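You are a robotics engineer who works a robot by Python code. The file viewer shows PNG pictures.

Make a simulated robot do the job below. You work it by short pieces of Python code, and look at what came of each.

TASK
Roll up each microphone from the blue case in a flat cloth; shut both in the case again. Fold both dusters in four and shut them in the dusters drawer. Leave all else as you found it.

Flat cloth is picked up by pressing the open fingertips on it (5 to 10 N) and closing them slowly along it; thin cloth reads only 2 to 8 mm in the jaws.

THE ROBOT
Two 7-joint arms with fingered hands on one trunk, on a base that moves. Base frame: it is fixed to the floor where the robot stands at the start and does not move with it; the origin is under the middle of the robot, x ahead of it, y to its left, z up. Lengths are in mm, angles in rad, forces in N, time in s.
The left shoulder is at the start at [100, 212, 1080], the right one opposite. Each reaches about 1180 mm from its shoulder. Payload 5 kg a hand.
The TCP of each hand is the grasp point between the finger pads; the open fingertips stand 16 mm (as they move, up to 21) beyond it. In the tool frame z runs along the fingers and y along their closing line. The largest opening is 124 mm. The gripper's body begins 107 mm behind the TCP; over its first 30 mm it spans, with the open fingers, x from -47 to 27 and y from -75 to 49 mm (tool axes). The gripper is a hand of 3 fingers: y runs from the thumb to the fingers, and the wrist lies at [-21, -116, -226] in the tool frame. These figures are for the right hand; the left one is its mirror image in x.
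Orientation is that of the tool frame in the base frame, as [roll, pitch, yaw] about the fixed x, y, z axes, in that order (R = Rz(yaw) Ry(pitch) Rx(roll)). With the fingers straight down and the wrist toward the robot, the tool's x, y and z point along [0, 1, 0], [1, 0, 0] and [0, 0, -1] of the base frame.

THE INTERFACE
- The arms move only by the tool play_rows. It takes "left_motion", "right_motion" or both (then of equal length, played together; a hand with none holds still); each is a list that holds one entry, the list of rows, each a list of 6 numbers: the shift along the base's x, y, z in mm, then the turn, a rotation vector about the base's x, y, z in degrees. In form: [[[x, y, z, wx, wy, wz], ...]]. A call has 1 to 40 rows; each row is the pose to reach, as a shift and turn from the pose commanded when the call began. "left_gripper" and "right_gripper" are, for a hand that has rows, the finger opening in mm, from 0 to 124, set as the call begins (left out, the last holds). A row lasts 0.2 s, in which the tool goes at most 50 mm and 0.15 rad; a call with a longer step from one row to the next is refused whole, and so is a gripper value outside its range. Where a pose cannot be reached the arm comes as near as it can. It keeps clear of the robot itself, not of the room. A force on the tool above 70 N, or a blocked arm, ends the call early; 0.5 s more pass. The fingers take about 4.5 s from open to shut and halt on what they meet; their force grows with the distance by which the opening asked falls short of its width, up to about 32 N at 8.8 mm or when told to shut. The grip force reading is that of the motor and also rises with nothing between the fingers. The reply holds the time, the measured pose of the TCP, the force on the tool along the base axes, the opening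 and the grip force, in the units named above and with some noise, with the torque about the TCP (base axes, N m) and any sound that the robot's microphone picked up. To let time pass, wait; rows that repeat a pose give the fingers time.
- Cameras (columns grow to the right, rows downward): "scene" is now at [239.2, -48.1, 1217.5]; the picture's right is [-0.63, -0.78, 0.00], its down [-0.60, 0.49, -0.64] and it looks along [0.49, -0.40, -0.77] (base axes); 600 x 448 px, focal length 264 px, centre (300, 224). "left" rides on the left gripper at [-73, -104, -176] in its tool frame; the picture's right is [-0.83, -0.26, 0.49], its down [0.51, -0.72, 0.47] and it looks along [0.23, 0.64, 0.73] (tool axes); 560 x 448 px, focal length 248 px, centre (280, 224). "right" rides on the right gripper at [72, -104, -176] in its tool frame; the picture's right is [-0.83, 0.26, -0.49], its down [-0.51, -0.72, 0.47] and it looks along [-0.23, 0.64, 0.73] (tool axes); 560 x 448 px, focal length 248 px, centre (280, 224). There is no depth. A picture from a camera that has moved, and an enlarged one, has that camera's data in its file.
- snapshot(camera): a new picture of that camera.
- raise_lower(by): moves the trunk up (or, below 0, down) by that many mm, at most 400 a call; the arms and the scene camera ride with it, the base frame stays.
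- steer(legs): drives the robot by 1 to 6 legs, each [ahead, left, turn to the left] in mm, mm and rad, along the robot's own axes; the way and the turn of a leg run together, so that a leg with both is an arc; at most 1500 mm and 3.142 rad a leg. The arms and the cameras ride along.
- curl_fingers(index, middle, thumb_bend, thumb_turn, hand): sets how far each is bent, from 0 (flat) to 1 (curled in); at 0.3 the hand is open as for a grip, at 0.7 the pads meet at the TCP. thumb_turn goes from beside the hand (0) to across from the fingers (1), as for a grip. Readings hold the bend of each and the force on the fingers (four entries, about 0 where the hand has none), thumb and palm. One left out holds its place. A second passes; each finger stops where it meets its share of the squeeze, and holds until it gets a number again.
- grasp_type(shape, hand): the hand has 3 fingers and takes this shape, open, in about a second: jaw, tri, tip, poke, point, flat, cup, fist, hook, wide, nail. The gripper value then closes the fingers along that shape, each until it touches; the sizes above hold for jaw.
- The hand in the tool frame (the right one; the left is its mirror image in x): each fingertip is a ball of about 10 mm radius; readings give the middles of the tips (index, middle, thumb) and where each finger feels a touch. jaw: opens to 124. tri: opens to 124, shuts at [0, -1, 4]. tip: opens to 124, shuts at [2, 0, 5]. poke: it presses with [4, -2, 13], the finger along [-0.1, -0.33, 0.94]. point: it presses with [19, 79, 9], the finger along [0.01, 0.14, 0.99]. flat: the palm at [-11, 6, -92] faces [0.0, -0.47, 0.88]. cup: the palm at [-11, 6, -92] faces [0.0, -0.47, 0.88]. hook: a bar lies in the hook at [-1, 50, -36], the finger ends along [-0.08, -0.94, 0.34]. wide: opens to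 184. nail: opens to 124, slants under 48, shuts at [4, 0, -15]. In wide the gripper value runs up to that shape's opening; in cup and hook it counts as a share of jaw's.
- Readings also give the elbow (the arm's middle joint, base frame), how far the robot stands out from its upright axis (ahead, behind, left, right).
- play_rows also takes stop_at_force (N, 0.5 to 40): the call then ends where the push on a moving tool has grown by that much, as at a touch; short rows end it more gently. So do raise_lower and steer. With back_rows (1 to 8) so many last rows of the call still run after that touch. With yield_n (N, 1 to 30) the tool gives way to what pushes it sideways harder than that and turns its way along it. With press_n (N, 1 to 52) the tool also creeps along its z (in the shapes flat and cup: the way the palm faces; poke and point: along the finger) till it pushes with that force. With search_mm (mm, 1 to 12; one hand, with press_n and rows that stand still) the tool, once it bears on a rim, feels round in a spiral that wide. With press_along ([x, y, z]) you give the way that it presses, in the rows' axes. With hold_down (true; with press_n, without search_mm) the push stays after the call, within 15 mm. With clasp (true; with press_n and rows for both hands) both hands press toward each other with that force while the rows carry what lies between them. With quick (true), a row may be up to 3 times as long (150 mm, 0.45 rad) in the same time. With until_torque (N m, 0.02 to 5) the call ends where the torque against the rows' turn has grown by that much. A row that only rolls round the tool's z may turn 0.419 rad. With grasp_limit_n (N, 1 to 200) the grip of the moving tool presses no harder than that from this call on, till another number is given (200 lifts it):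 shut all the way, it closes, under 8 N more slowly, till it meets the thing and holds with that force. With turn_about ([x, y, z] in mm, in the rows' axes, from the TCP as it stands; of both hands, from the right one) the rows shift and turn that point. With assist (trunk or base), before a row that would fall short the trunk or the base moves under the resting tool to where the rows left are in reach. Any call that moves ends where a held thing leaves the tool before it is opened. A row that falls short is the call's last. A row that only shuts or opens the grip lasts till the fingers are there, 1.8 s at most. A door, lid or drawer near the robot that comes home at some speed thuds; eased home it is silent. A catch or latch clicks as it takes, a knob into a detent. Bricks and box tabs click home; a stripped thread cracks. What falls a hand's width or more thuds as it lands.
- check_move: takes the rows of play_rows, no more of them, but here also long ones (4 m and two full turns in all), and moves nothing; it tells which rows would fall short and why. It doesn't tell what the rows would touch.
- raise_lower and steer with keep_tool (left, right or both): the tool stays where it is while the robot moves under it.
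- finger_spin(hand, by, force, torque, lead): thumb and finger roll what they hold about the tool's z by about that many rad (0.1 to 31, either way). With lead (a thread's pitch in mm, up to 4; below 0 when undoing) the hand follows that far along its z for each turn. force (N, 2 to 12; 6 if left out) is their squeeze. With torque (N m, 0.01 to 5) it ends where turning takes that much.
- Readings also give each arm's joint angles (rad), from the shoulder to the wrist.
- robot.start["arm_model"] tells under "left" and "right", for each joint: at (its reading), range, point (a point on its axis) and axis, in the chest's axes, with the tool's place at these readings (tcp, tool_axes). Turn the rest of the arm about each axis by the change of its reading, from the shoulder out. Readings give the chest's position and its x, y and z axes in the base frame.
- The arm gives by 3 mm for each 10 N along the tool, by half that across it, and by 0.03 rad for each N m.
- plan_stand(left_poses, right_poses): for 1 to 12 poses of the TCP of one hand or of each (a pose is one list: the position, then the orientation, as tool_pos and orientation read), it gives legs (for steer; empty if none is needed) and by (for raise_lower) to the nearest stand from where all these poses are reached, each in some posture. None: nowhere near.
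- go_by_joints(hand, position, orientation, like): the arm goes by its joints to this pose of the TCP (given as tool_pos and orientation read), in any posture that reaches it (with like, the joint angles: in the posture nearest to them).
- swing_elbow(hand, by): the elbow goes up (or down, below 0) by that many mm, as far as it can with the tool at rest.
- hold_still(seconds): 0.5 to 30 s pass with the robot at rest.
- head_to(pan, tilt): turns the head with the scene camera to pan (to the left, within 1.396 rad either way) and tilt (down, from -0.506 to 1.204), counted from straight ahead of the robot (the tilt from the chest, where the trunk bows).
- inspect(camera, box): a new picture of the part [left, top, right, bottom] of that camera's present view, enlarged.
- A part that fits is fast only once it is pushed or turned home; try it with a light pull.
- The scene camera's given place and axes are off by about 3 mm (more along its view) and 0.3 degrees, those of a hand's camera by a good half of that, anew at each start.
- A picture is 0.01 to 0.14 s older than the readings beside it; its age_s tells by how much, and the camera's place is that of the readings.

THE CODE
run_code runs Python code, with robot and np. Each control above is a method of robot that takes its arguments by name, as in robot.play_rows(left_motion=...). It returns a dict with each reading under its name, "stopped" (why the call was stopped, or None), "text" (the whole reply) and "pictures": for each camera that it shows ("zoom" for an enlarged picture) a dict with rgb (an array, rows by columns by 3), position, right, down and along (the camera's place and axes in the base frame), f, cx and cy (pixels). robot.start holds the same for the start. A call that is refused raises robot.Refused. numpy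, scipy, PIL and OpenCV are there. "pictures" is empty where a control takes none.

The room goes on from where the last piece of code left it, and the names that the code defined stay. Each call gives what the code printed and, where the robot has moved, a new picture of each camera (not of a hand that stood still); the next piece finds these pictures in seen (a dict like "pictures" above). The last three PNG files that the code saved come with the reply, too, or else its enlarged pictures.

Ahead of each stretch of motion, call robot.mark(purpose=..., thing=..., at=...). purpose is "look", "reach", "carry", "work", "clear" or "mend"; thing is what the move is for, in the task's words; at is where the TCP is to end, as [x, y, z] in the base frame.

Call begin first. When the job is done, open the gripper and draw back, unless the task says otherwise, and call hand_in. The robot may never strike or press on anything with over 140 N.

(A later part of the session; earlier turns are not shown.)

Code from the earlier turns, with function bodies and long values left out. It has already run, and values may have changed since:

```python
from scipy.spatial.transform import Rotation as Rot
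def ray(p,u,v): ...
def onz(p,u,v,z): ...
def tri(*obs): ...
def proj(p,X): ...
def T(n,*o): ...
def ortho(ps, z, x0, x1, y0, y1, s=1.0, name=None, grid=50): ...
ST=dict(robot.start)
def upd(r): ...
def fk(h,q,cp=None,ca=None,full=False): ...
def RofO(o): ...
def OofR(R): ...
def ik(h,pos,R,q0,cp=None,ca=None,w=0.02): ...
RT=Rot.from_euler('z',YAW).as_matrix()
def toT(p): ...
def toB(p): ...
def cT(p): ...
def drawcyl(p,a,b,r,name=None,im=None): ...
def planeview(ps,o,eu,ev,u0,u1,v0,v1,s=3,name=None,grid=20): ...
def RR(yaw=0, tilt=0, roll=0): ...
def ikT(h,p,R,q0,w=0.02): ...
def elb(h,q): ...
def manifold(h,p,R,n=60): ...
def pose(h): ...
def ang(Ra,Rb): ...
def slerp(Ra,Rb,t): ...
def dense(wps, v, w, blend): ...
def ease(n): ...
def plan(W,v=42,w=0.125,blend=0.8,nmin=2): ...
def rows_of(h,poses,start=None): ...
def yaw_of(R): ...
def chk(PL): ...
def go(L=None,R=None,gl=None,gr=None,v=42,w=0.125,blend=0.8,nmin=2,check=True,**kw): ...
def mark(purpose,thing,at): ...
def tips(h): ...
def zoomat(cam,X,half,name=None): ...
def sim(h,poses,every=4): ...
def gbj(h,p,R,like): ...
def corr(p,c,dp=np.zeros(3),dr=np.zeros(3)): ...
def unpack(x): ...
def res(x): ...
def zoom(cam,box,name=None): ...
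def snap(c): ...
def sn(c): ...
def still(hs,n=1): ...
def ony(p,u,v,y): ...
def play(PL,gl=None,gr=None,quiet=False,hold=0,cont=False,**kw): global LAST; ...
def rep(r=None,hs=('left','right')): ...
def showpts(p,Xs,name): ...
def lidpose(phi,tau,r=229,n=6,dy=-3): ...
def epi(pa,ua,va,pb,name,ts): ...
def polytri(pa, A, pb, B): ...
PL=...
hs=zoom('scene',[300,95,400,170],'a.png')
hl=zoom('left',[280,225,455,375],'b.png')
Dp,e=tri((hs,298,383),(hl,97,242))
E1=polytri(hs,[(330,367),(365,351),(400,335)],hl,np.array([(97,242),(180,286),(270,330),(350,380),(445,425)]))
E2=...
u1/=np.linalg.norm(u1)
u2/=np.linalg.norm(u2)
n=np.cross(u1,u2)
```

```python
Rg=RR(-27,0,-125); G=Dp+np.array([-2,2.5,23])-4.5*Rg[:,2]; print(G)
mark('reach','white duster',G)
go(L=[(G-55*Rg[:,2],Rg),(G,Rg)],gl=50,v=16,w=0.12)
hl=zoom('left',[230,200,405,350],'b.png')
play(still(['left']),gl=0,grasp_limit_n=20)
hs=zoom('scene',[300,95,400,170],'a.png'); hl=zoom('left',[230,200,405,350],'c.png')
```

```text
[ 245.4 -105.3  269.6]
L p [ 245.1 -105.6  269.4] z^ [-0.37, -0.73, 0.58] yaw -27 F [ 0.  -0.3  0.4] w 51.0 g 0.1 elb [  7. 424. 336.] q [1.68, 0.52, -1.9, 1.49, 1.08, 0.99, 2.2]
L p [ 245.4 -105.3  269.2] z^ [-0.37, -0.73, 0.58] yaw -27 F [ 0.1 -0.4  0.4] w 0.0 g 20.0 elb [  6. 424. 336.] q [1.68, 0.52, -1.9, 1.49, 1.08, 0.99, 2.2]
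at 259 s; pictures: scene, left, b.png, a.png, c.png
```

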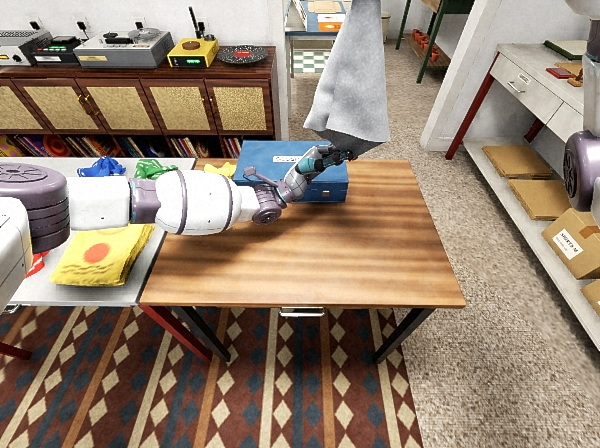

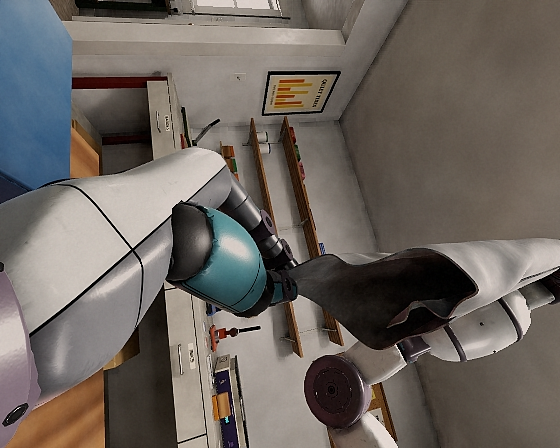

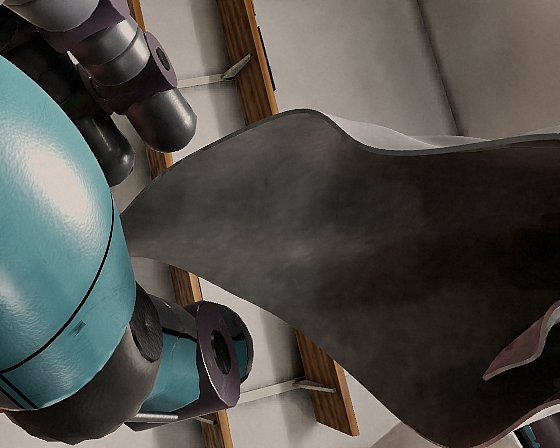

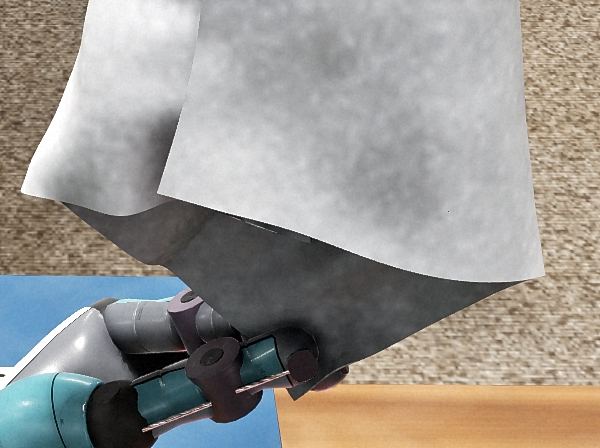

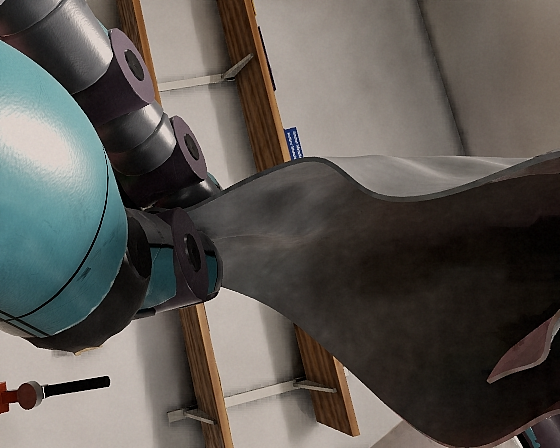

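```python
mark('work','white duster',[190,50,385])
PL=plan({'left':[([225,-30,290],RR(-18,0,-85)),([200,30,340],RR(-6,0,-35)),([190,50,385],RR(0,0,22))],
         'right':[([195,-200,530],RR(75,25)),([195,-265,380],RR(80,40)),([190,-185,205],RR(80,45))]},v=36,w=0.135,blend=2)
print([round(np.linalg.norm(a[0]-b[0])) for a,b in zip(PL['left'],PL['right'])])
sim('left',PL['left'],5);sim('right',PL['right'],5);ok=chk(PL)
```

```text
[322, 310, 298, 290, 285, 280, 277, 274, 272, 272, 273, 275, 277, 277, 277, 276, 274, 275, 279, 286, 293, 296]
0 [ 244.5 -101.9  270.1] [1.69, 0.53, -1.91, 1.51, 1.07, 0.96, 2.19] [  5. 431. 343.] 0.0
5 [226.8 -38.6 289.5] [2.0, 0.79, -2.03, 1.81, 0.96, 0.46, 2.02] [-45. 536. 467.] 0.0
10 [208.5   9.5 322.9] [2.55, 0.8, -2.36, 2.07, 0.91, -0.07, 2.04] [-95. 544. 645.] 0.0
15 [196.5  36.9 355.6] [2.96, 0.46, -2.55, 2.14, 1.37, -0.47, 1.72] [-133.  412.  822.] 0.0
20 [190.3  49.3 383.5] [2.96, 0.23, -2.38, 2.05, 1.56, -1.06, 1.46] [-117.  304.  852.] 0.0
21 [190.  50. 385.] [2.96, 0.22, -2.38, 2.04, 1.56, -1.08, 1.45] [-116.  297.  854.] 0.0
0 [194.5 -80.8 587.6] [1.71, 0.53, -0.42, 1.79, 1.61, -1.69, -0.08] [  16. -435.  397.] 0.0
5 [ 194.9 -179.4  529.7] [1.46, 0.65, -0.2, 1.82, 1.75, -1.63, -0.32] [ -47. -491.  315.] 0.0
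10 [ 194.9 -241.2  430.3] [1.13, 0.66, 0.02, 1.8, 1.87, -1.58, -0.6] [-121. -500.  217.] 0.0
15 [ 193.2 -236.   317.4] [0.9, 0.57, 0.1, 1.78, 1.88, -1.54, -0.83] [-179. -469.  140.] 0.0
20 [ 190.2 -187.6  210.6] [0.75, 0.47, 0.08, 1.77, 1.83, -1.47, -1.0] [-225. -424.   86.] 0.0
21 [ 190. -185.  205.] [0.74, 0.46, 0.08, 1.77, 1.82, -1.47, -1.01] [-227. -422.   84.] 0.0
22 rows: every row is in reach
at 260 s; pictures: scene
```

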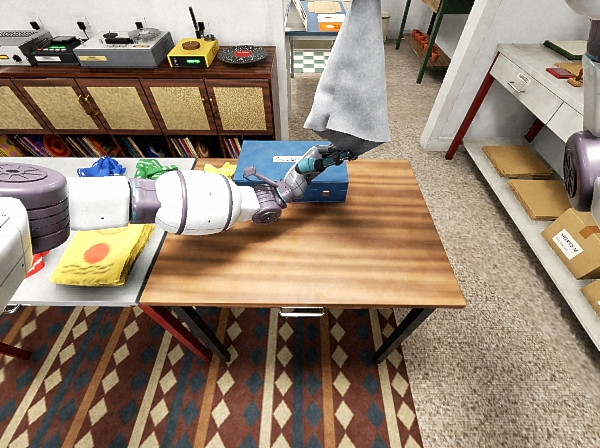

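```python
def jpath(h,q1,n):
    q0=np.array(ST[h+'_joint angles']); p0,R0_=pose(h); pf,Rf=fk(h,q0); dp=p0-toT(pf); dR=R0_@(RT.T@Rf).T
    out=[]
    for t in ease(n)[0]:
        p,Rq=fk(h,q0+(np.array(q1)-q0)*t); out.append((toT(p)+dp*(1-t),slerp(np.eye(3),dR,1-t)@RT.T@Rq))
    return out
def maxstep(P,h):
    P=[pose(h)]+P; return max(np.linalg.norm(a[0]-b[0]) for a,b in zip(P,P[1:])),max(ang(a[1],b[1]) for a,b in zip(P,P[1:]))
for e,q,m in manifold('left',[190,50,385],RR(-15,10,15),30):
    if m>0.2: print('  ',e.round(),np.round(q,2).tolist(),round(m,2))
```

```text
[ -7. 487. 506.] [2.04, 0.67, -1.37, 2.22, 0.89, -1.68, 1.1] 0.3
   [-56. 475. 685.] [2.55, 0.64, -1.93, 2.22, -2.09, 1.32, -1.79] 0.3
at 260 s; pictures: none, as the robot has not moved
```

```python
for nm,Rr in [('a',RR(-70,0,40)),('b',RR(-45,5,35)),('c',RR(-25,10,30))]:
    print(nm,np.round(Rr@np.array([-.82,0,.57]),2).tolist())
    for e,q,m in manifold('left',[210,40,350],Rr,24):
        if m>0.25 and q[5]<0.3: print('  ',e.round(),np.round(q,2).tolist(),round(m,2))
```

```text
a [-0.25, -0.09, -0.96]
   [-35. 494. 342.] [1.58, 0.68, -0.96, 2.24, 0.83, -1.42, -0.13] 0.28
b [-0.19, -0.3, -0.93]
   [ -5. 476. 406.] [1.77, 0.64, -1.2, 2.23, 0.68, -1.6, 0.42] 0.28
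c [-0.04, -0.45, -0.89]
   [ 14. 454. 457.] [1.92, 0.59, -1.37, 2.2, 0.65, -1.76, 0.85] 0.25
at 260 s; pictures: none, as the robot has not moved
```

```python
qa,e=ikT('left',[235,50,365],RR(-70,0,42),[1.58,0.68,-0.96,2.2,0.83,-1.42,-0.13]); print(np.round(qa,2).tolist(),e,elb('left',qa))
N=24; PLl=jpath('left',qa,N); print(maxstep(PLl,'left'))
pr0,Rr0=pose('right'); d0=pr0-pose('left')[0]
PLr=[]
for (p,Rq),t in zip(PLl,ease(N)[0]):
    a0=np.arctan2(-d0[1],d0[2]); a=a0+(np.radians(128)-a0)*t; L=np.linalg.norm(d0[1:])*(1-t)+292*t-25*np.sin(np.pi*t)
    PLr.append((np.array([pr0[0]*(1-t)+205*t,p[1]-L*np.sin(a),p[2]+L*np.cos(a)]),slerp(Rr0,RR(75,35),t)))
for i in range(0,N,3): print(PLl[i][0],np.round(PLl[i][1]@np.array([-.82,0,.57]),2).tolist(),PLr[i][0],round(np.linalg.norm(PLl[i][0]-PLr[i][0])))
print(maxstep(PLr,'right')); PL={'left':PLl,'right':PLr}; sim('left',PLl,6); sim('right',PLr,6); ok=chk(PL)
```

```text
[1.6, 0.68, -0.96, 2.19, 0.83, -1.39, -0.19] 1.2518276504342864e-05 [-34.  496.5 350.8]
(np.float64(31.70228426383666), np.float64(0.14385656070103067))
[ 245.2 -110.2  269.8] [-0.02, -0.02, 1.0] [194.6 -88.7 590.3] 325
[ 241.9 -156.   274.5] [-0.21, -0.26, 0.94] [ 195.9 -224.4  574.7] 311
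[ 238.1 -186.4  276.5] [-0.4, -0.53, 0.75] [ 197.4 -338.5  529.5] 298
[ 236.5 -192.6  277.5] [-0.53, -0.73, 0.43] [ 198.8 -409.1  464.5] 289
[ 238.5 -173.   281.7] [-0.58, -0.81, 0.02] [ 200.2 -432.5  389.8] 284
[ 242.8 -128.4  293.4] [-0.54, -0.75, -0.39] [ 201.7 -408.2  315.1] 284
[245.2 -62.1 316.2] [-0.41, -0.53, -0.74] [ 203.1 -338.   248.7] 287
[239.7  20.2 351. ] [-0.26, -0.2, -0.94] [ 204.5 -225.7  197.7] 292
(np.float64(50.17296428493201), np.float64(0.01638570012434466))
0 [ 245.2 -110.2  269.8] [1.68, 0.52, -1.9, 1.5, 1.08, 0.96, 2.17] [  7. 424. 338.] 0.0
6 [ 238.1 -186.4  276.5] [1.74, 0.55, -1.75, 1.68, 1.16, 0.41, 1.46] [  9. 439. 368.] 0.0
12 [ 238.5 -173.   281.7] [1.69, 0.61, -1.45, 1.87, 0.88, -0.27, 1.01] [ -8. 464. 363.] 0.0
18 [245.2 -62.1 316.2] [2.08, 0.71, -1.68, 2.06, 0.83, -0.66, 0.61] [-20. 504. 511.] 0.0
23 [235.  50. 365.] [2.35, 0.79, -1.83, 2.19, 0.92, -0.92, 0.23] [-63. 532. 600.] 0.0
0 [194.6 -88.7 590.3] [1.72, 0.54, -0.41, 1.79, 1.61, -1.7, -0.08] [  14. -439.  399.] 0.0
6 [ 197.4 -338.5  529.5] [1.44, 0.81, -0.1, 1.65, 1.83, -1.79, -0.48] [ -96. -552.  338.] 0.0
12 [ 200.2 -432.5  389.8] [1.09, 0.85, 0.12, 1.56, 1.87, -1.77, -0.81] [-173. -569.  257.] 0.0
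18 [ 203.1 -338.   248.7] [0.83, 0.68, 0.15, 1.68, 1.8, -1.6, -0.93] [-215. -512.  155.] 0.0
23 [ 205.  -180.1  185.2] [0.76, 0.49, 0.01, 1.81, 1.64, -1.43, -0.91] [-221. -435.   93.] 0.0
24 rows: every row is in reach
at 263 s; pictures: scene
```

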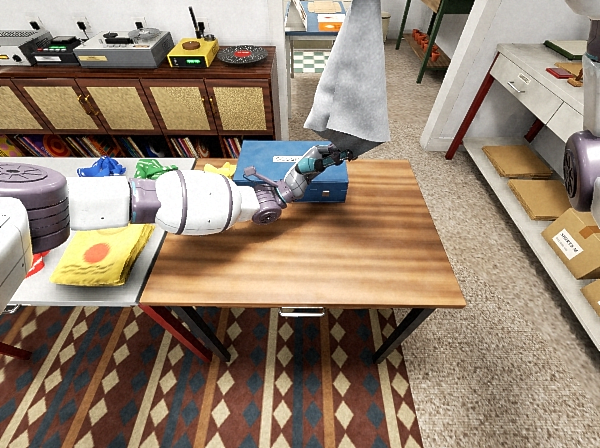

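```python
N=26; ts=ease(N)[0]; PLl=[(p+np.array([0,50*np.sin(np.pi*t),0]),Rq) for (p,Rq),t in zip(jpath('left',qa,N),ts)]
PLr=[]
for (p,Rq),t in zip(PLl,ts):
    a0=np.arctan2(-d0[1],d0[2]); a=a0+(np.radians(128)-a0)*t; L=np.linalg.norm(d0[1:])*(1-t)+292*t-25*np.sin(np.pi*t)
    PLr.append((np.array([pr0[0]*(1-t)+205*t,p[1]-L*np.sin(a),p[2]+L*np.cos(a)]),slerp(Rr0,RR(75,35),t)))
PL={'left':PLl,'right':PLr}; print(maxstep(PLl,'left'),maxstep(PLr,'right'))
if chk(PL):
    mark('work','white duster',[235,50,365])
    play(PL)
    hs=zoom('scene',[200,60,440,300],'a.png')
```

```text
(np.float64(23.58618481860138), np.float64(0.13186688123057097)) (np.float64(39.93676971027339), np.float64(0.015020225113982646))
26 rows: every row is in reach
L p [234.8  49.4 365.2] z^ [0.63, 0.23, -0.74] yaw -70 F [-0.4  0.1 -0.4] w 0.0 g 19.6 elb [-67. 527. 622.] q [2.42, 0.78, -1.9, 2.19, 0.92, -0.88, 0.27]
R p [ 205.2 -180.7  184.9] z^ [0.15, 0.55, -0.82] yaw 75 F [ 0.1 -0.2  0.2] w 0.0 g 19.7 elb [-223. -445.   99.] q [0.76, 0.52, -0.01, 1.82, 1.66, -1.4, -0.91]
at 271 s; pictures: scene, right, left, a.png
```

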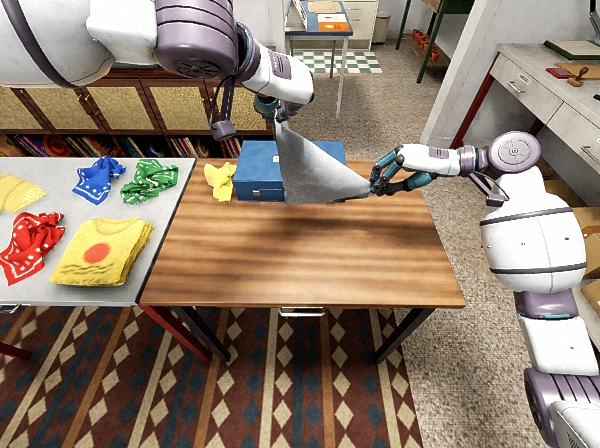

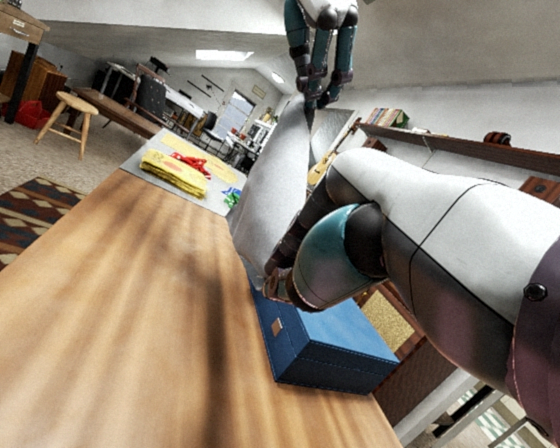

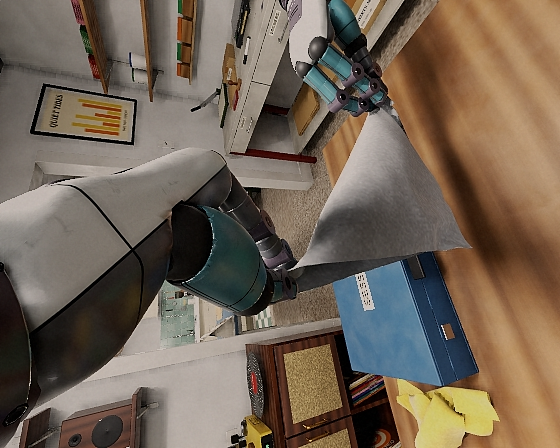

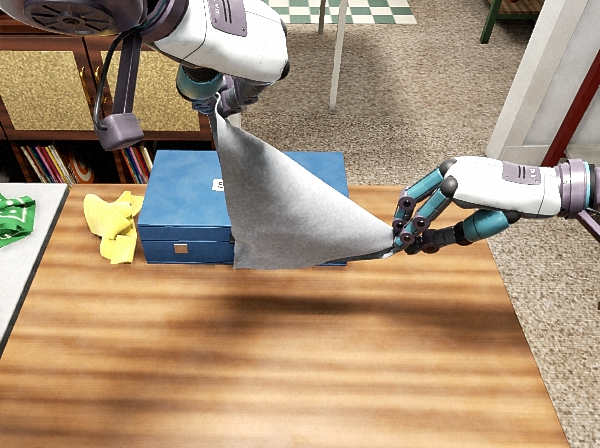

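```python
mark('clear','white duster',[190,-240,190])
pr=pose('right')
play({'right':[pr]*3},gr=50,quiet=True,cont=True)
go(R=[([190,-235,195],RR(75,35))],v=20,cont=True)
upd(robot.hold_still(seconds=3))
hs=zoom('scene',[200,90,360,250],'a.png'); hr=zoomat('right',[235,50,180],110,'b.png'); hl=zoomat('left',[235,50,150],90,'c.png')
```

```text
R p [ 189.6 -234.6  194.7] z^ [0.15, 0.55, -0.82] yaw 75 F [ 0.1 -0.1 -0.3] w 49.2 g 0.0 elb [-240. -471.  109.] q [0.73, 0.58, 0.06, 1.8, 1.74, -1.45, -0.95]
at 278 s; pictures: scene, right, a.png, b.png, c.png
```

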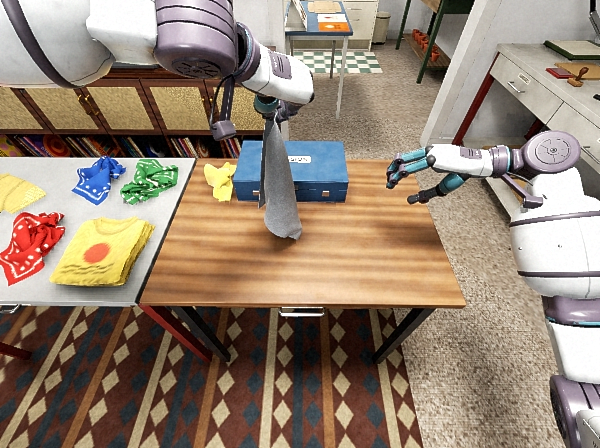

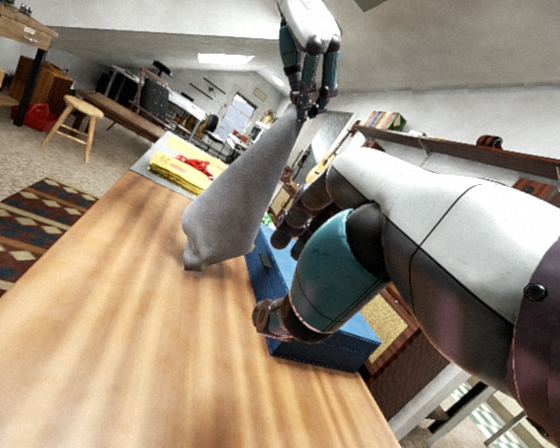

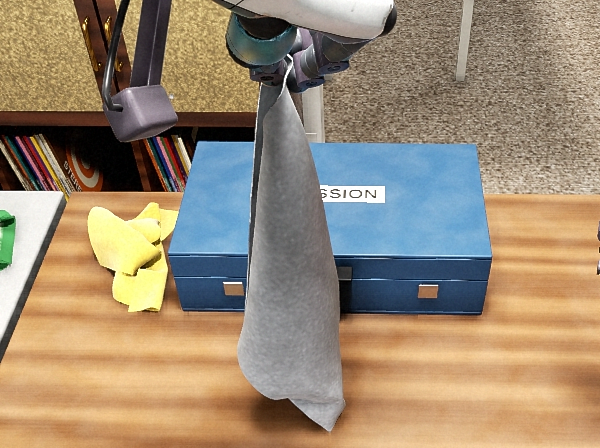

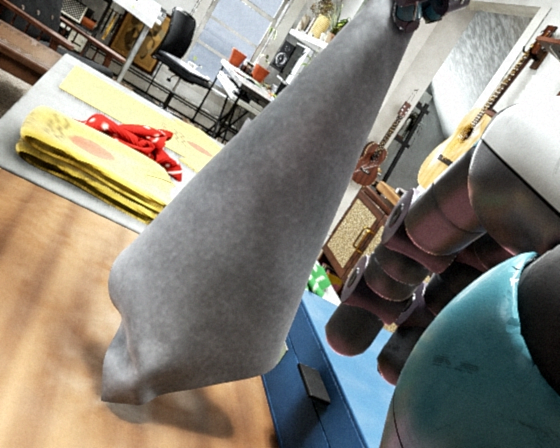

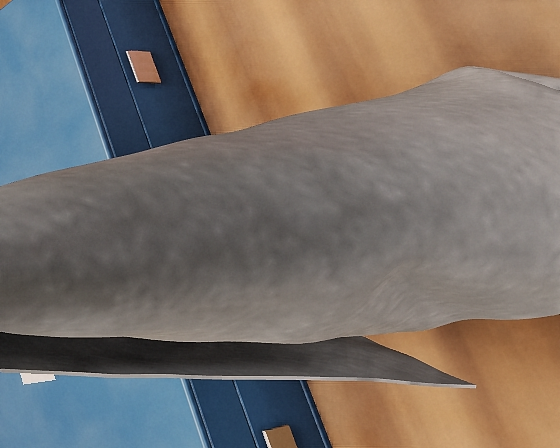

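```python
hs=zoom('scene',[225,165,325,240],'a.png'); hl=zoom('left',[330,200,540,368],'b.png'); hr=zoom('right',[165,180,285,276],'c.png')
```

```text
at 282 s; pictures: a.png, b.png, c.png
```

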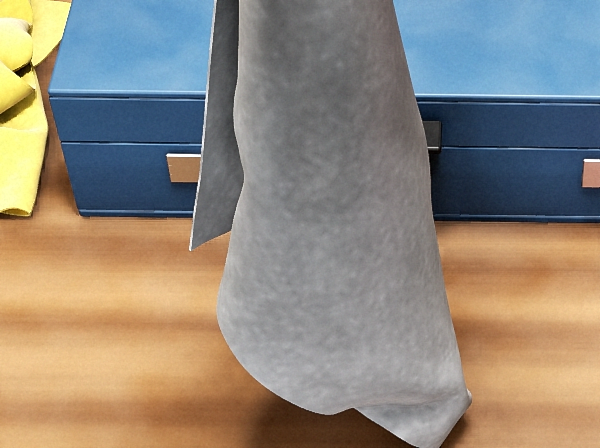

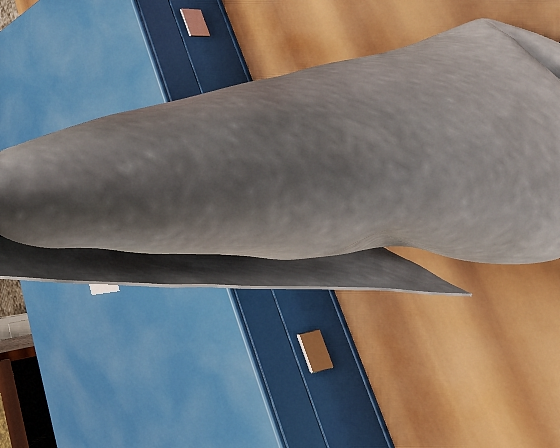

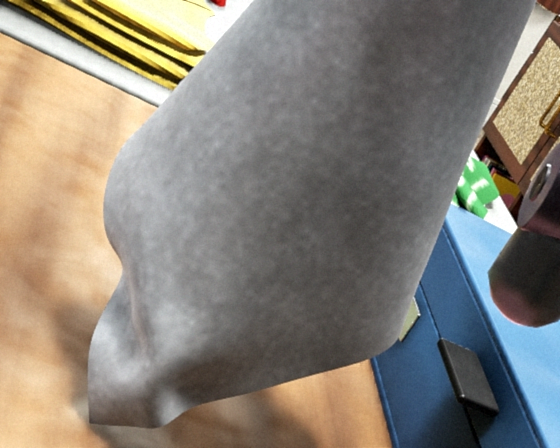

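```python
Cc,e=tri((hs,190,251),(hl,472,294)); print('C',Cc,e)
print('side',polytri(hs,[(197,190),(204,130),(210,60),(215,0)],hl,np.array([(472,294),(300,288),(100,283),(0,277)])))
print('bottom',polytri(hs,[(210,241),(229,232)],hl,np.array([(472,294),(430,270),(385,247)])))
print('bulge',polytri(hs,[(218,305),(240,360),(290,400),(335,414)],hr,np.array([(150,122),(120,150),(105,200),(112,240),(124,270)])))
print('B',tri((hs,440,447),(hr,90,424)))
for uv in [(380,246),(450,260),(520,264)]:
    print(uv,[onz(hl,*uv,z).round() for z in(110,130,150)])
print(tips('left'))
```

```text
C [212.1 116.  122.9] [1.9 1.9]
side [[207.2 109.2 164.    0. ]
 [216.3 104.2 189.2   0.1]
 [224.6  99.  218.9   0.3]
 [229.4  94.7 244.5   0.1]]
bottom [[218.  109.7 122.1   0. ]
 [227.9 102.7 117.5   0.1]]
bulge [[172.7 101.5 108.6  29.7]
 [162.6  93.3 102.9   5.3]
 [152.4  72.3  92.5   0. ]
 [152.7  53.6  82.3   0. ]]
B (array([186.5,   8. ,   7.5]), array([2.8, 2.8]))
(380, 246) [array([247.,  91., 110.]), array([235.,  91., 130.]), array([222.,  91., 150.])]
(450, 260) [array([222., 101., 110.]), array([211., 101., 130.]), array([200., 100., 150.])]
(520, 264) [array([199., 106., 110.]), array([190., 105., 130.]), array([180., 104., 150.])]
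[[233.6  44.  356.5]
 [248.2  52.  371.6]
 [233.4  61.7 362.6]]
at 282 s; pictures: none, as the robot has not moved
```

```python
for yw,rl in[(-20,42),(-5,38),(10,35)]:
    PL=plan({'left':[([235,45,395],RR(-65,0,42)),([215,30,398],RR(yw,0,rl))]},v=15,w=0.07)
    print(yw); sim('left',PL['left'],100); chk(PL)
for p,Rr in [([160,20,160],RR(-20,0,75)),([160,20,160],RR(0,0,75))]:
    for e,q,m in manifold('right',p,Rr,16):
        if m>0.25: print('  ',e.round(),np.round(q,2).tolist(),round(m,2))
    print()
```

```text
-20
0 [234.5  49.5 368.9] [2.42, 0.77, -1.9, 2.19, 0.93, -0.89, 0.28] [-67. 526. 624.] 0.0
15 [215.  30. 398.] [2.48, 0.39, -1.87, 2.03, 1.08, -1.65, 1.0] [  2. 369. 687.] 0.0
16 rows: every row is in reach
-5
0 [234.5  49.4 369.1] [2.43, 0.77, -1.9, 2.19, 0.93, -0.89, 0.28] [-67. 526. 624.] 0.0
18 [215.  30. 398.] [2.47, 0.34, -1.86, 1.93, 1.2, -1.77, 1.17] [ 11. 344. 684.] 0.0
19 rows: every row is in reach
10
0 [234.5  49.5 369.1] [2.43, 0.77, -1.9, 2.19, 0.93, -0.89, 0.28] [-67. 526. 624.] 0.0
22 [215.  30. 398.] [2.44, 0.29, -1.84, 1.82, 1.3, -1.89, 1.34] [ 21. 324. 677.] 0.0
23 rows: every row is in reach
   [-414. -221.   -2.] [0.31, 0.04, -0.16, 2.23, 0.53, -0.84, 0.98] 0.28
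   [-326. -448.   68.] [0.51, 0.57, -0.56, 2.23, 0.12, -0.63, 1.84] 0.28

   [-352. -219.   -0.] [0.43, 0.03, -0.02, 2.09, 1.01, -1.12, 0.6] 0.42
   [-325. -389.   39.] [0.5, 0.41, -0.3, 2.09, -2.08, 0.76, -2.28] 0.42
   [-298. -460.   82.] [0.58, 0.59, -0.47, 2.09, -2.11, 0.58, -2.11] 0.42
at 286 s; pictures: scene
```

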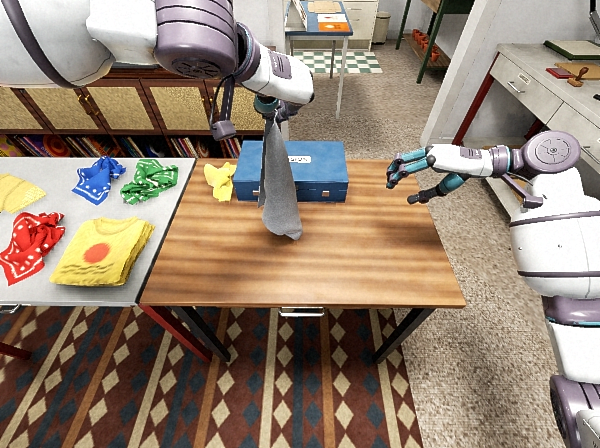

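```python
for yw in(90,115):
    Rg=RR(yw,0,-70); g=np.array([185,20,160.])
    PL=plan({'right':[(g-90*Rg[:,2],Rg),(g,Rg)]},v=30,w=0.12); print(yw); sim('right',PL['right'],6)
    q=np.array(ST['right_joint angles'])
    for p,Rq in PL['right']: q,e=ikT('right',p,Rq,q)
    for t in np.linspace(0,1,12):
        q,e=ikT('right',g*(1-t)+np.array([200,-130,300])*t,slerp(Rg,RR(140,0,0),t),q)
    print('final',np.round(q,2).tolist(),elb('right',q),e)
q=np.array(ST['left_joint angles'])
for yw,rl in[(-100,45),(-135,50),(-160,55)]:
    q,e=ikT('left',[200,110,300],RR(yw,0,rl),q); print(yw,np.round(q,2).tolist(),elb('left',q),e)
```

```text
90
0 [ 187.8 -228.6  194.7] [0.72, 0.58, 0.06, 1.83, 1.72, -1.44, -0.95] [-242. -470.  107.] 0.0
6 [140.9 -95.1 192.6] [0.55, 0.48, -0.12, 2.32, 1.08, -1.18, -1.07] [-302. -424.   60.] 0.0
12 [129.4  20.  180.2] [0.45, 0.29, -0.48, 2.41, 0.29, -0.99, -1.3] [-347. -328.   15.] 0.0
15 [185.  20. 160.] [0.53, 0.29, -0.47, 2.27, 0.35, -0.91, -1.32] [-313. -329.   21.] 0.0
final [1.58, 0.58, -0.84, 1.56, 1.91, -2.0, -1.35] [  -6.2 -444.4  337.3] 0.00010195394531770091
115
0 [ 188.  -229.5  194.7] [0.72, 0.58, 0.06, 1.82, 1.73, -1.45, -0.96] [-241. -470.  107.] 0.0
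6 [ 145.3 -114.9  192.6] [0.57, 0.48, -0.02, 2.18, 1.45, -1.27, -1.39] [-295. -428.   64.] 0.0
12 [134.3  -3.7 180.4] [0.5, 0.38, -0.25, 2.29, 1.12, -1.06, -1.85] [-324. -379.   35.] 0.0
15 [185.  20. 160.] [0.58, 0.33, -0.3, 2.15, 1.1, -1.04, -1.91] [-288. -353.   33.] 0.0
final [1.58, 0.58, -0.84, 1.56, 1.91, -2.0, -1.35] [  -6.2 -444.4  337.3] 8.804697725920112e-05
-100 [2.31, 1.07, -1.96, 2.2, 1.44, -0.44, -0.78] [-153.4  619.7  548.7] 0.0008502404628622309
-135 [1.88, 1.07, -1.48, 1.95, 2.33, -0.86, -2.1] [-142.8  618.7  454.8] 0.0005625061245435689
-160 [1.81, 0.95, -1.4, 1.71, 2.53, -1.28, -2.53] [-98.9 584.6 429.7] 0.00016608152895675085
at 286 s; pictures: none, as the robot has not moved
```

```python
PL=plan({'left':[([245,42,400],RR(-64,0,42)),([280,0,420],RR(-20,0,42))],'right':[([150,-150,200],RR(90,10,-40)),([125,-10,205],RR(100,0,-68))]},v=20,w=0.065,blend=1.5)
sim('left',PL['left'],100);sim('right',PL['right'],100)
if chk(PL):
    mark('reach','white duster',[125,-10,205])
    play(PL,gr=40)
    upd(robot.hold_still(seconds=3))
    hs=zoom('scene',[230,90,370,230],'a.png'); hr=zoomat('right',[220,20,190],110,'b.png'); hl=zoomat('left',[240,10,190],100,'c.png')
```

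```text
0 [235.3  49.4 368.4] [2.42, 0.77, -1.9, 2.19, 0.93, -0.89, 0.28] [-66. 526. 624.] 0.0
22 [280.   0. 420.] [2.48, 0.31, -1.87, 1.82, 1.09, -1.58, 0.89] [ 13. 332. 689.] 0.0
0 [ 189.  -232.7  194.9] [0.73, 0.58, 0.06, 1.81, 1.73, -1.45, -0.95] [-240. -471.  109.] 0.0
22 [125. -10. 205.] [0.52, 0.44, -0.38, 2.43, 0.67, -1.01, -1.39] [-316. -399.   45.] 0.0
23 rows: every row is in reach
L p [280.1  -0.6 420.1] z^ [0.23, 0.63, -0.74] yaw -20 F [-0.4  0.5 -0.5] w 0.0 g 20.0 elb [ 13. 332. 690.] q [2.48, 0.31, -1.87, 1.82, 1.09, -1.58, 0.89]
R p [124.4 -10.2 204.9] z^ [0.91, 0.17, -0.37] yaw 100 F [-0.3 -0.7 -0.4] w 42.1 g 0.0 elb [-316. -400.   45.] q [0.52, 0.44, -0.38, 2.43, 0.69, -1.01, -1.39]
at 297 s; pictures: scene, right, left, a.png, b.png, c.png
```

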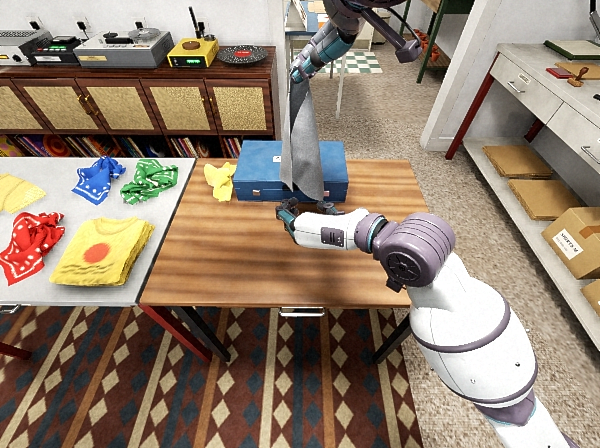

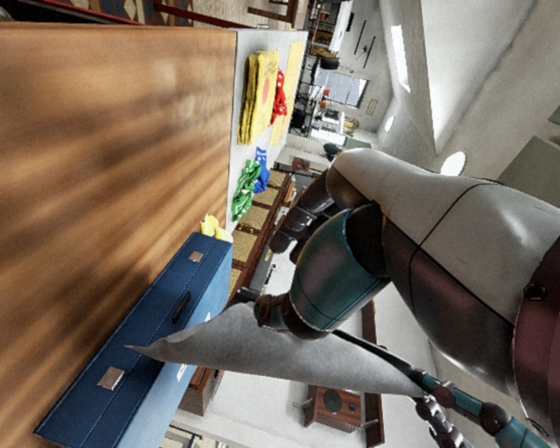

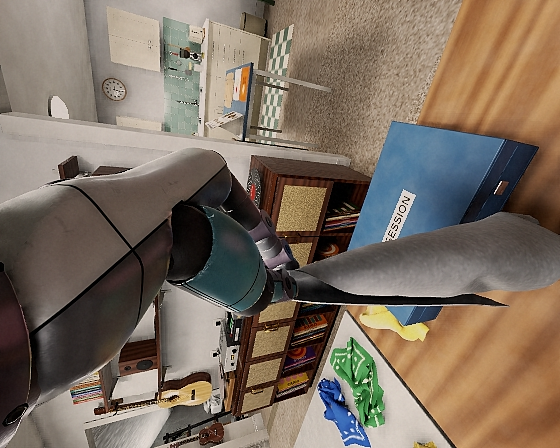

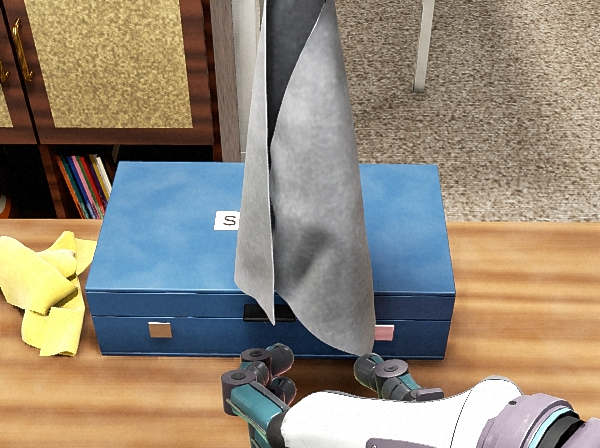

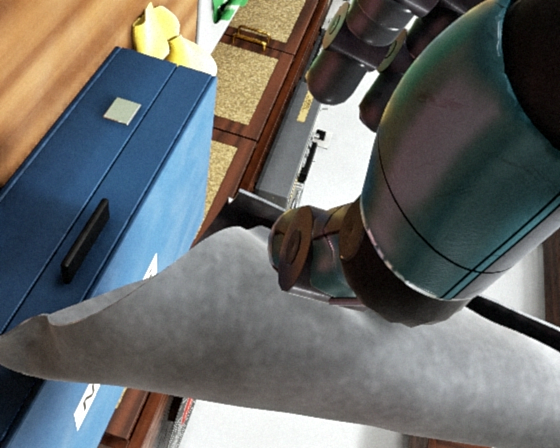

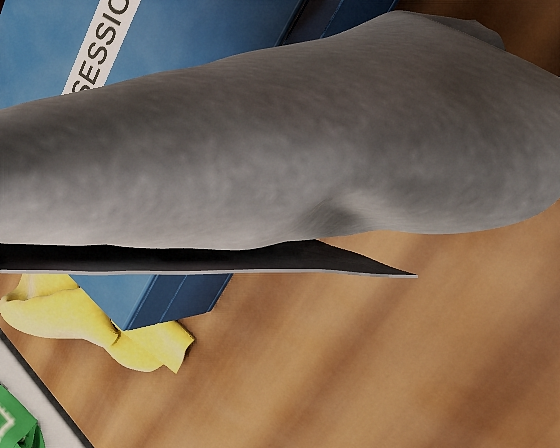

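```python
hs=zoom('scene',[250,135,350,210],'a.png'); hr=zoom('right',[200,260,293,335],'b.png'); hl=zoom('left',[420,250,530,338],'c.png')
```

```text
at 300 s; pictures: a.png, b.png, c.png
```

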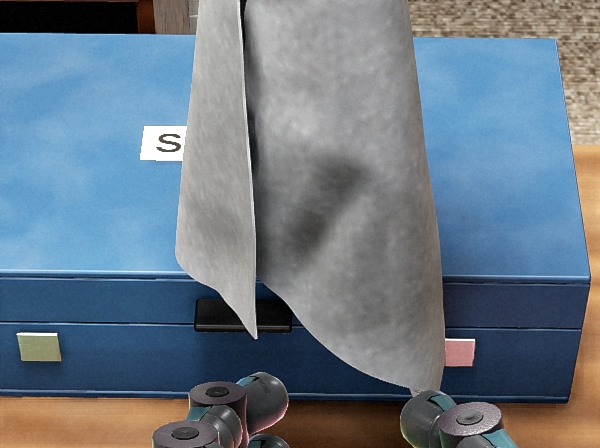

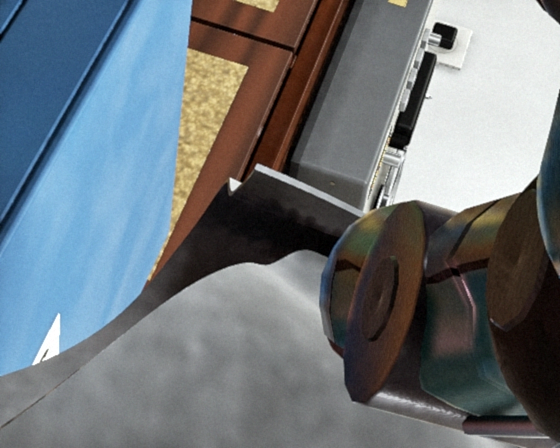

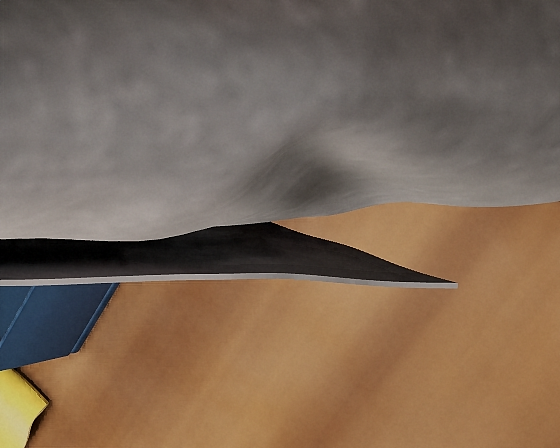

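```python
Cc,e=tri((hs,256,338),(hl,458,285),(hr,257,166)); print('C',Cc,e, tri((hs,256,338),(hr,257,166)))
print('side',polytri(hr,[(300,185),(330,198),(362,211)],hs,np.array([(256,338),(255,230),(247,120),(238,0)])))
print('bottom',polytri(hl,[(420,272),(370,256),(320,239),(272,222)],hs,np.array([(256,338),(238,313),(220,290),(195,280),(177,260)])))
print('bulge edge',polytri(hs,[(262,280),(285,305),(310,335),(350,365),(410,387)],hl,np.array([(280,219),(330,214),(400,202),(480,206),(560,201)])))
print('bulge edge r',polytri(hs,[(262,280),(285,305),(310,335),(350,365),(410,387)],hr,np.array([(320,255),(305,249),(270,264),(245,263),(200,282),(150,315),(0,425)])))
print(tips('right'))
```

```text
C [219.3  24.4 167.9] [2.6 3.5 5.6] (array([216.2,  25.1, 169.6]), array([3.8, 3.8]))
side [[210.3  22.9 178.1   1.8]
 [209.   22.2 184.3   0.1]
 [209.5  22.  191.    0.2]]
bottom [[228.1  24.6 165.4   0.1]
 [237.3  28.6 163.9   0.1]
 [247.5  32.9 161.6   0. ]
 [258.4  37.5 158.8   0.1]]
bulge edge [[243.9  20.4 180.7   0. ]
 [235.6  10.6 174.2   0.1]
 [221.9   0.1 169.8   0. ]
 [212.8 -11.3 166.6  12.9]
 [202.6 -25.8 175.6  38.1]]
bulge edge r [[286.4  21.9 143.4   0. ]
 [265.3  11.1 147.3   0.1]
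 [239.4  -0.  153.4   0. ]
 [222.8 -17.1 151.6   0.1]
 [212.1 -40.4 146.5   5.8]]
[[120.5  18.5 195.1]
 [130.9  20.6 218.3]
 [132.6 -39.6 203.8]]
at 300 s; pictures: none, as the robot has not moved
```

```python
Rg=RR(108,0,-70); Pp=np.array([229,27.5,184.]); G=Pp-4*Rg[:,2]; G1=G+13*Rg[:,1]
mark('reach','white duster',G)
go(R=[(G1-45*Rg[:,2]+3*Rg[:,1],Rg),(G1-26*Rg[:,2],Rg)],gr=30,v=16)
hs=zoom('scene',[250,135,350,210],'a.png'); hr=zoom('right',[215,225,325,313],'b.png'); hl=zoom('left',[430,250,560,354],'c.png'); print(tips('right'))
```

```text
R p [199.3  31.1 194.6] z^ [0.89, 0.29, -0.34] yaw 108 F [-0.4 -0.6 -0.7] w 29.9 g 0.1 elb [-243. -392.   63.] q [0.7, 0.43, -0.46, 2.2, 0.88, -0.91, -1.57]
[[193.6  54.7 185.3]
 [199.2  57.3 207.1]
 [210.7   7.  193.2]]
at 302 s; pictures: scene, right, a.png, b.png, c.png
```

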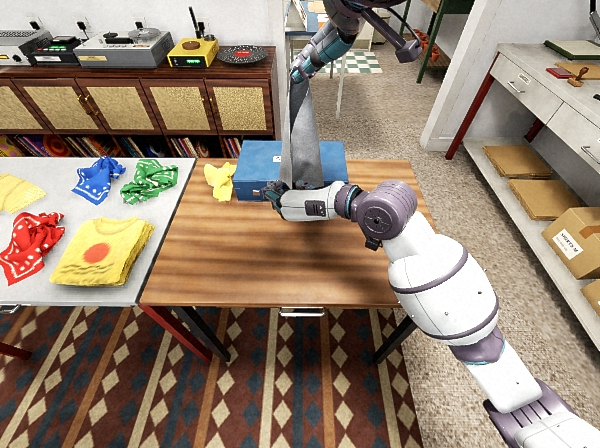

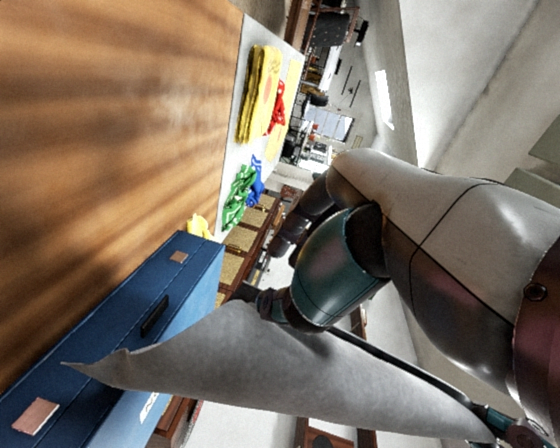

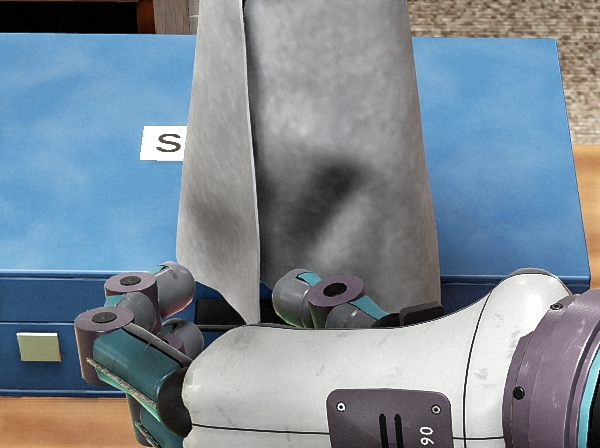

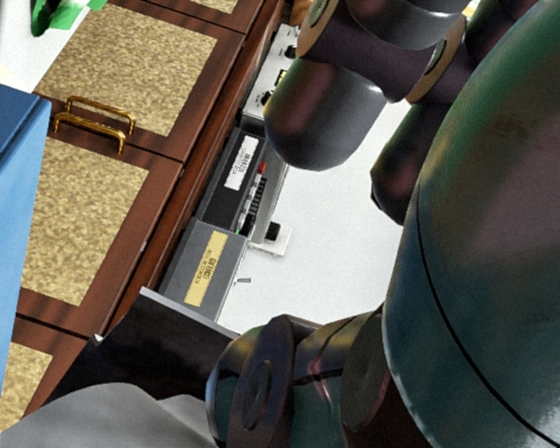

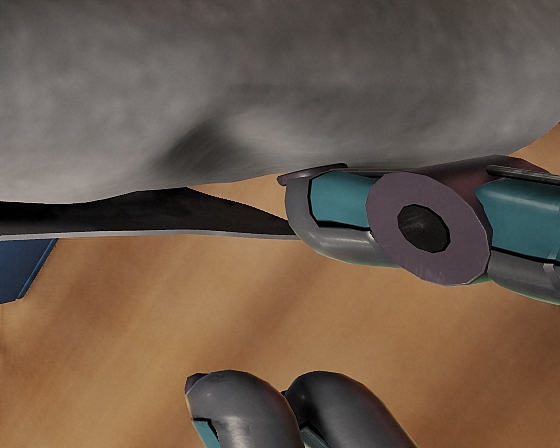

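```python
go(R=[(G1,Rg)],v=9,quiet=True)
hs0=zoom('scene',[250,135,350,210],'a.png')
play({'right':[(G1+(G-G1)*t,Rg) for t in list(np.linspace(0,1,6)[1:])+[1,1]]},gr=0,grasp_limit_n=20)
hs=zoom('scene',[250,135,350,210],'b.png'); hr=zoom('right',[215,225,325,313],'c.png')
```

```text
R p [225.1  26.4 185.1] z^ [0.89, 0.29, -0.34] yaw 108 F [-0.3 -0.4 -0.4] w 0.0 g 14.7 elb [-229. -398.   71.] q [0.73, 0.44, -0.47, 2.13, 0.94, -0.88, -1.62]
at 309 s; pictures: scene, right, a.png, b.png, c.png
```

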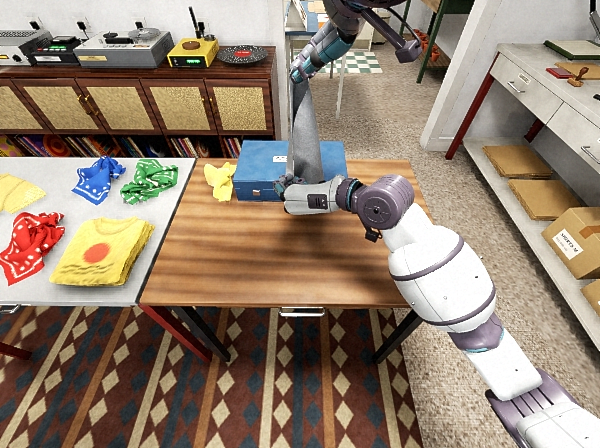

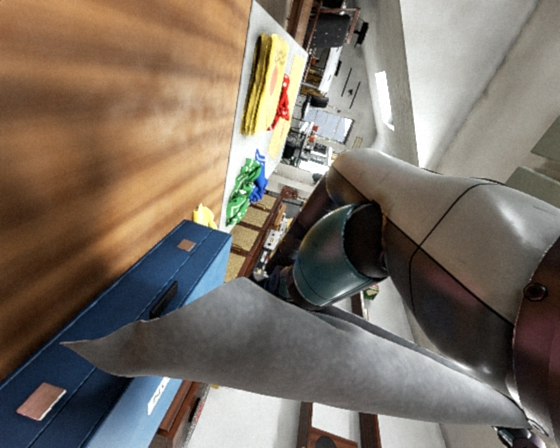

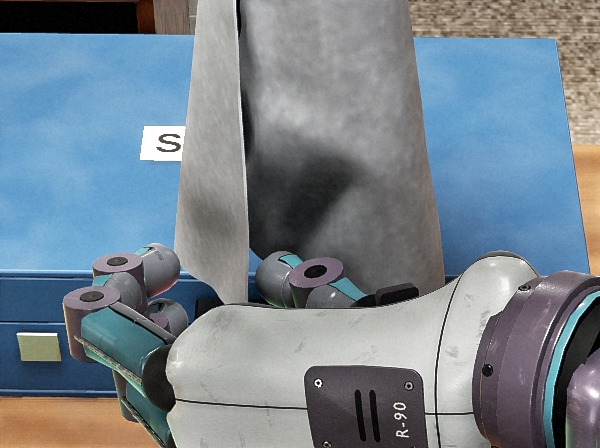

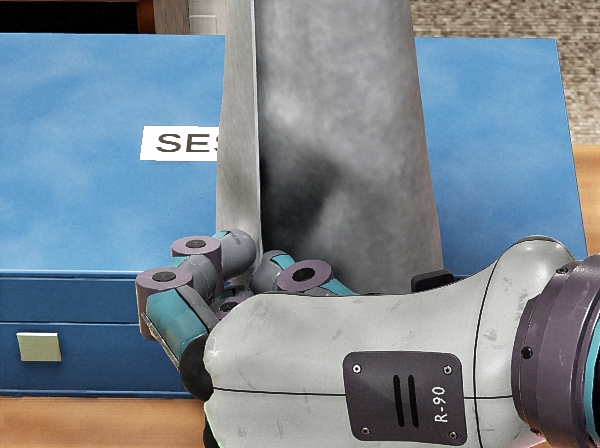

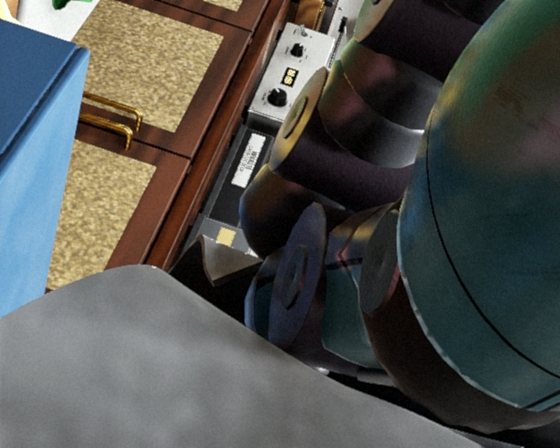

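```python
def pinch(h,p=None,Rq=None):
    if p is None: p,Rq=pose(h)
    return p+4.5*Rq[:,2]
print(np.linalg.norm(pinch('left')-pinch('right')))
def edge_path(mid0,mid1,dir0,dir1,L0,L1,RL1,RR1,N,sag=6):
    PLl=[];PLr=[];RL0=pose('left')[1];RR0=pose('right')[1]
    ax=np.cross(dir0,dir1);an=np.arctan2(np.linalg.norm(ax),dir0@dir1);ax=ax/max(np.linalg.norm(ax),1e-9)
    for t in ease(N)[0]:
        d=Rot.from_rotvec(ax*an*t).apply(dir0);m=mid0+(mid1-mid0)*t;L=L0+(L1-L0)*t-sag*np.sin(np.pi*t)
        Rl=slerp(RL0,RL1,t);Rr=slerp(RR0,RR1,t)
        PLl.append((m+d*L/2-4.5*Rl[:,2],Rl));PLr.append((m-d*L/2-4.5*Rr[:,2],Rr))
    return {'left':PLl,'right':PLr}
def cur_edge():
    a,b=pinch('left'),pinch('right');L=np.linalg.norm(a-b);return (a+b)/2,(a-b)/L,L
m0,d0,L0=cur_edge()
for RL1 in (RR(25,0,35),RR(45,0,25)):
    PL=edge_path(m0,np.array([165,-70,300.]),d0,np.array([1,0.12,0])/np.hypot(1,.12),L0,228,RL1,RR(95,0,5),20)
    print(maxstep(PL['left'],'left'),maxstep(PL['right'],'right')); sim('left',PL['left'],100); sim('right',PL['right'],100); chk(PL)
```

```text
240.1917661579204
(np.float64(9.921571549645597), np.float64(0.044198490067355364)) (np.float64(14.939287459062808), np.float64(0.07362412295464145))
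0 [281.1  -1.3 419.3] [2.48, 0.31, -1.87, 1.82, 1.1, -1.59, 0.89] [ 13. 329. 689.] 0.0
19 [279.3 -58.8 303.7] [2.26, 0.02, -1.89, 1.38, 1.3, -1.94, 1.46] [ 62. 193. 596.] 0.0
0 [221.7  24.9 185.9] [0.73, 0.45, -0.47, 2.14, 0.94, -0.9, -1.6] [-229. -399.   71.] 0.0
19 [ 52.2 -83.5 304.5] [1.17, 0.49, -0.37, 2.14, 1.61, -1.93, -0.34] [ -78. -419.  190.] 0.0
20 rows: every row is in reach
(np.float64(9.891724672450351), np.float64(0.06498773267068232)) (np.float64(14.939287459062808), np.float64(0.07362412295464145))
0 [281.1  -1.3 419.3] [2.48, 0.31, -1.87, 1.82, 1.1, -1.59, 0.9] [ 13. 329. 689.] 0.0
19 [279.5 -57.8 304.1] [2.23, 0.04, -1.85, 1.32, 1.42, -2.0, 1.79] [ 65. 203. 587.] 0.0
0 [221.7  24.9 185.9] [0.73, 0.45, -0.47, 2.14, 0.94, -0.9, -1.6] [-229. -399.   71.] 0.0
19 [ 52.2 -83.5 304.5] [1.17, 0.49, -0.37, 2.14, 1.61, -1.93, -0.34] [ -78. -419.  190.] 0.0
20 rows: every row is in reach
at 313 s; pictures: scene
```

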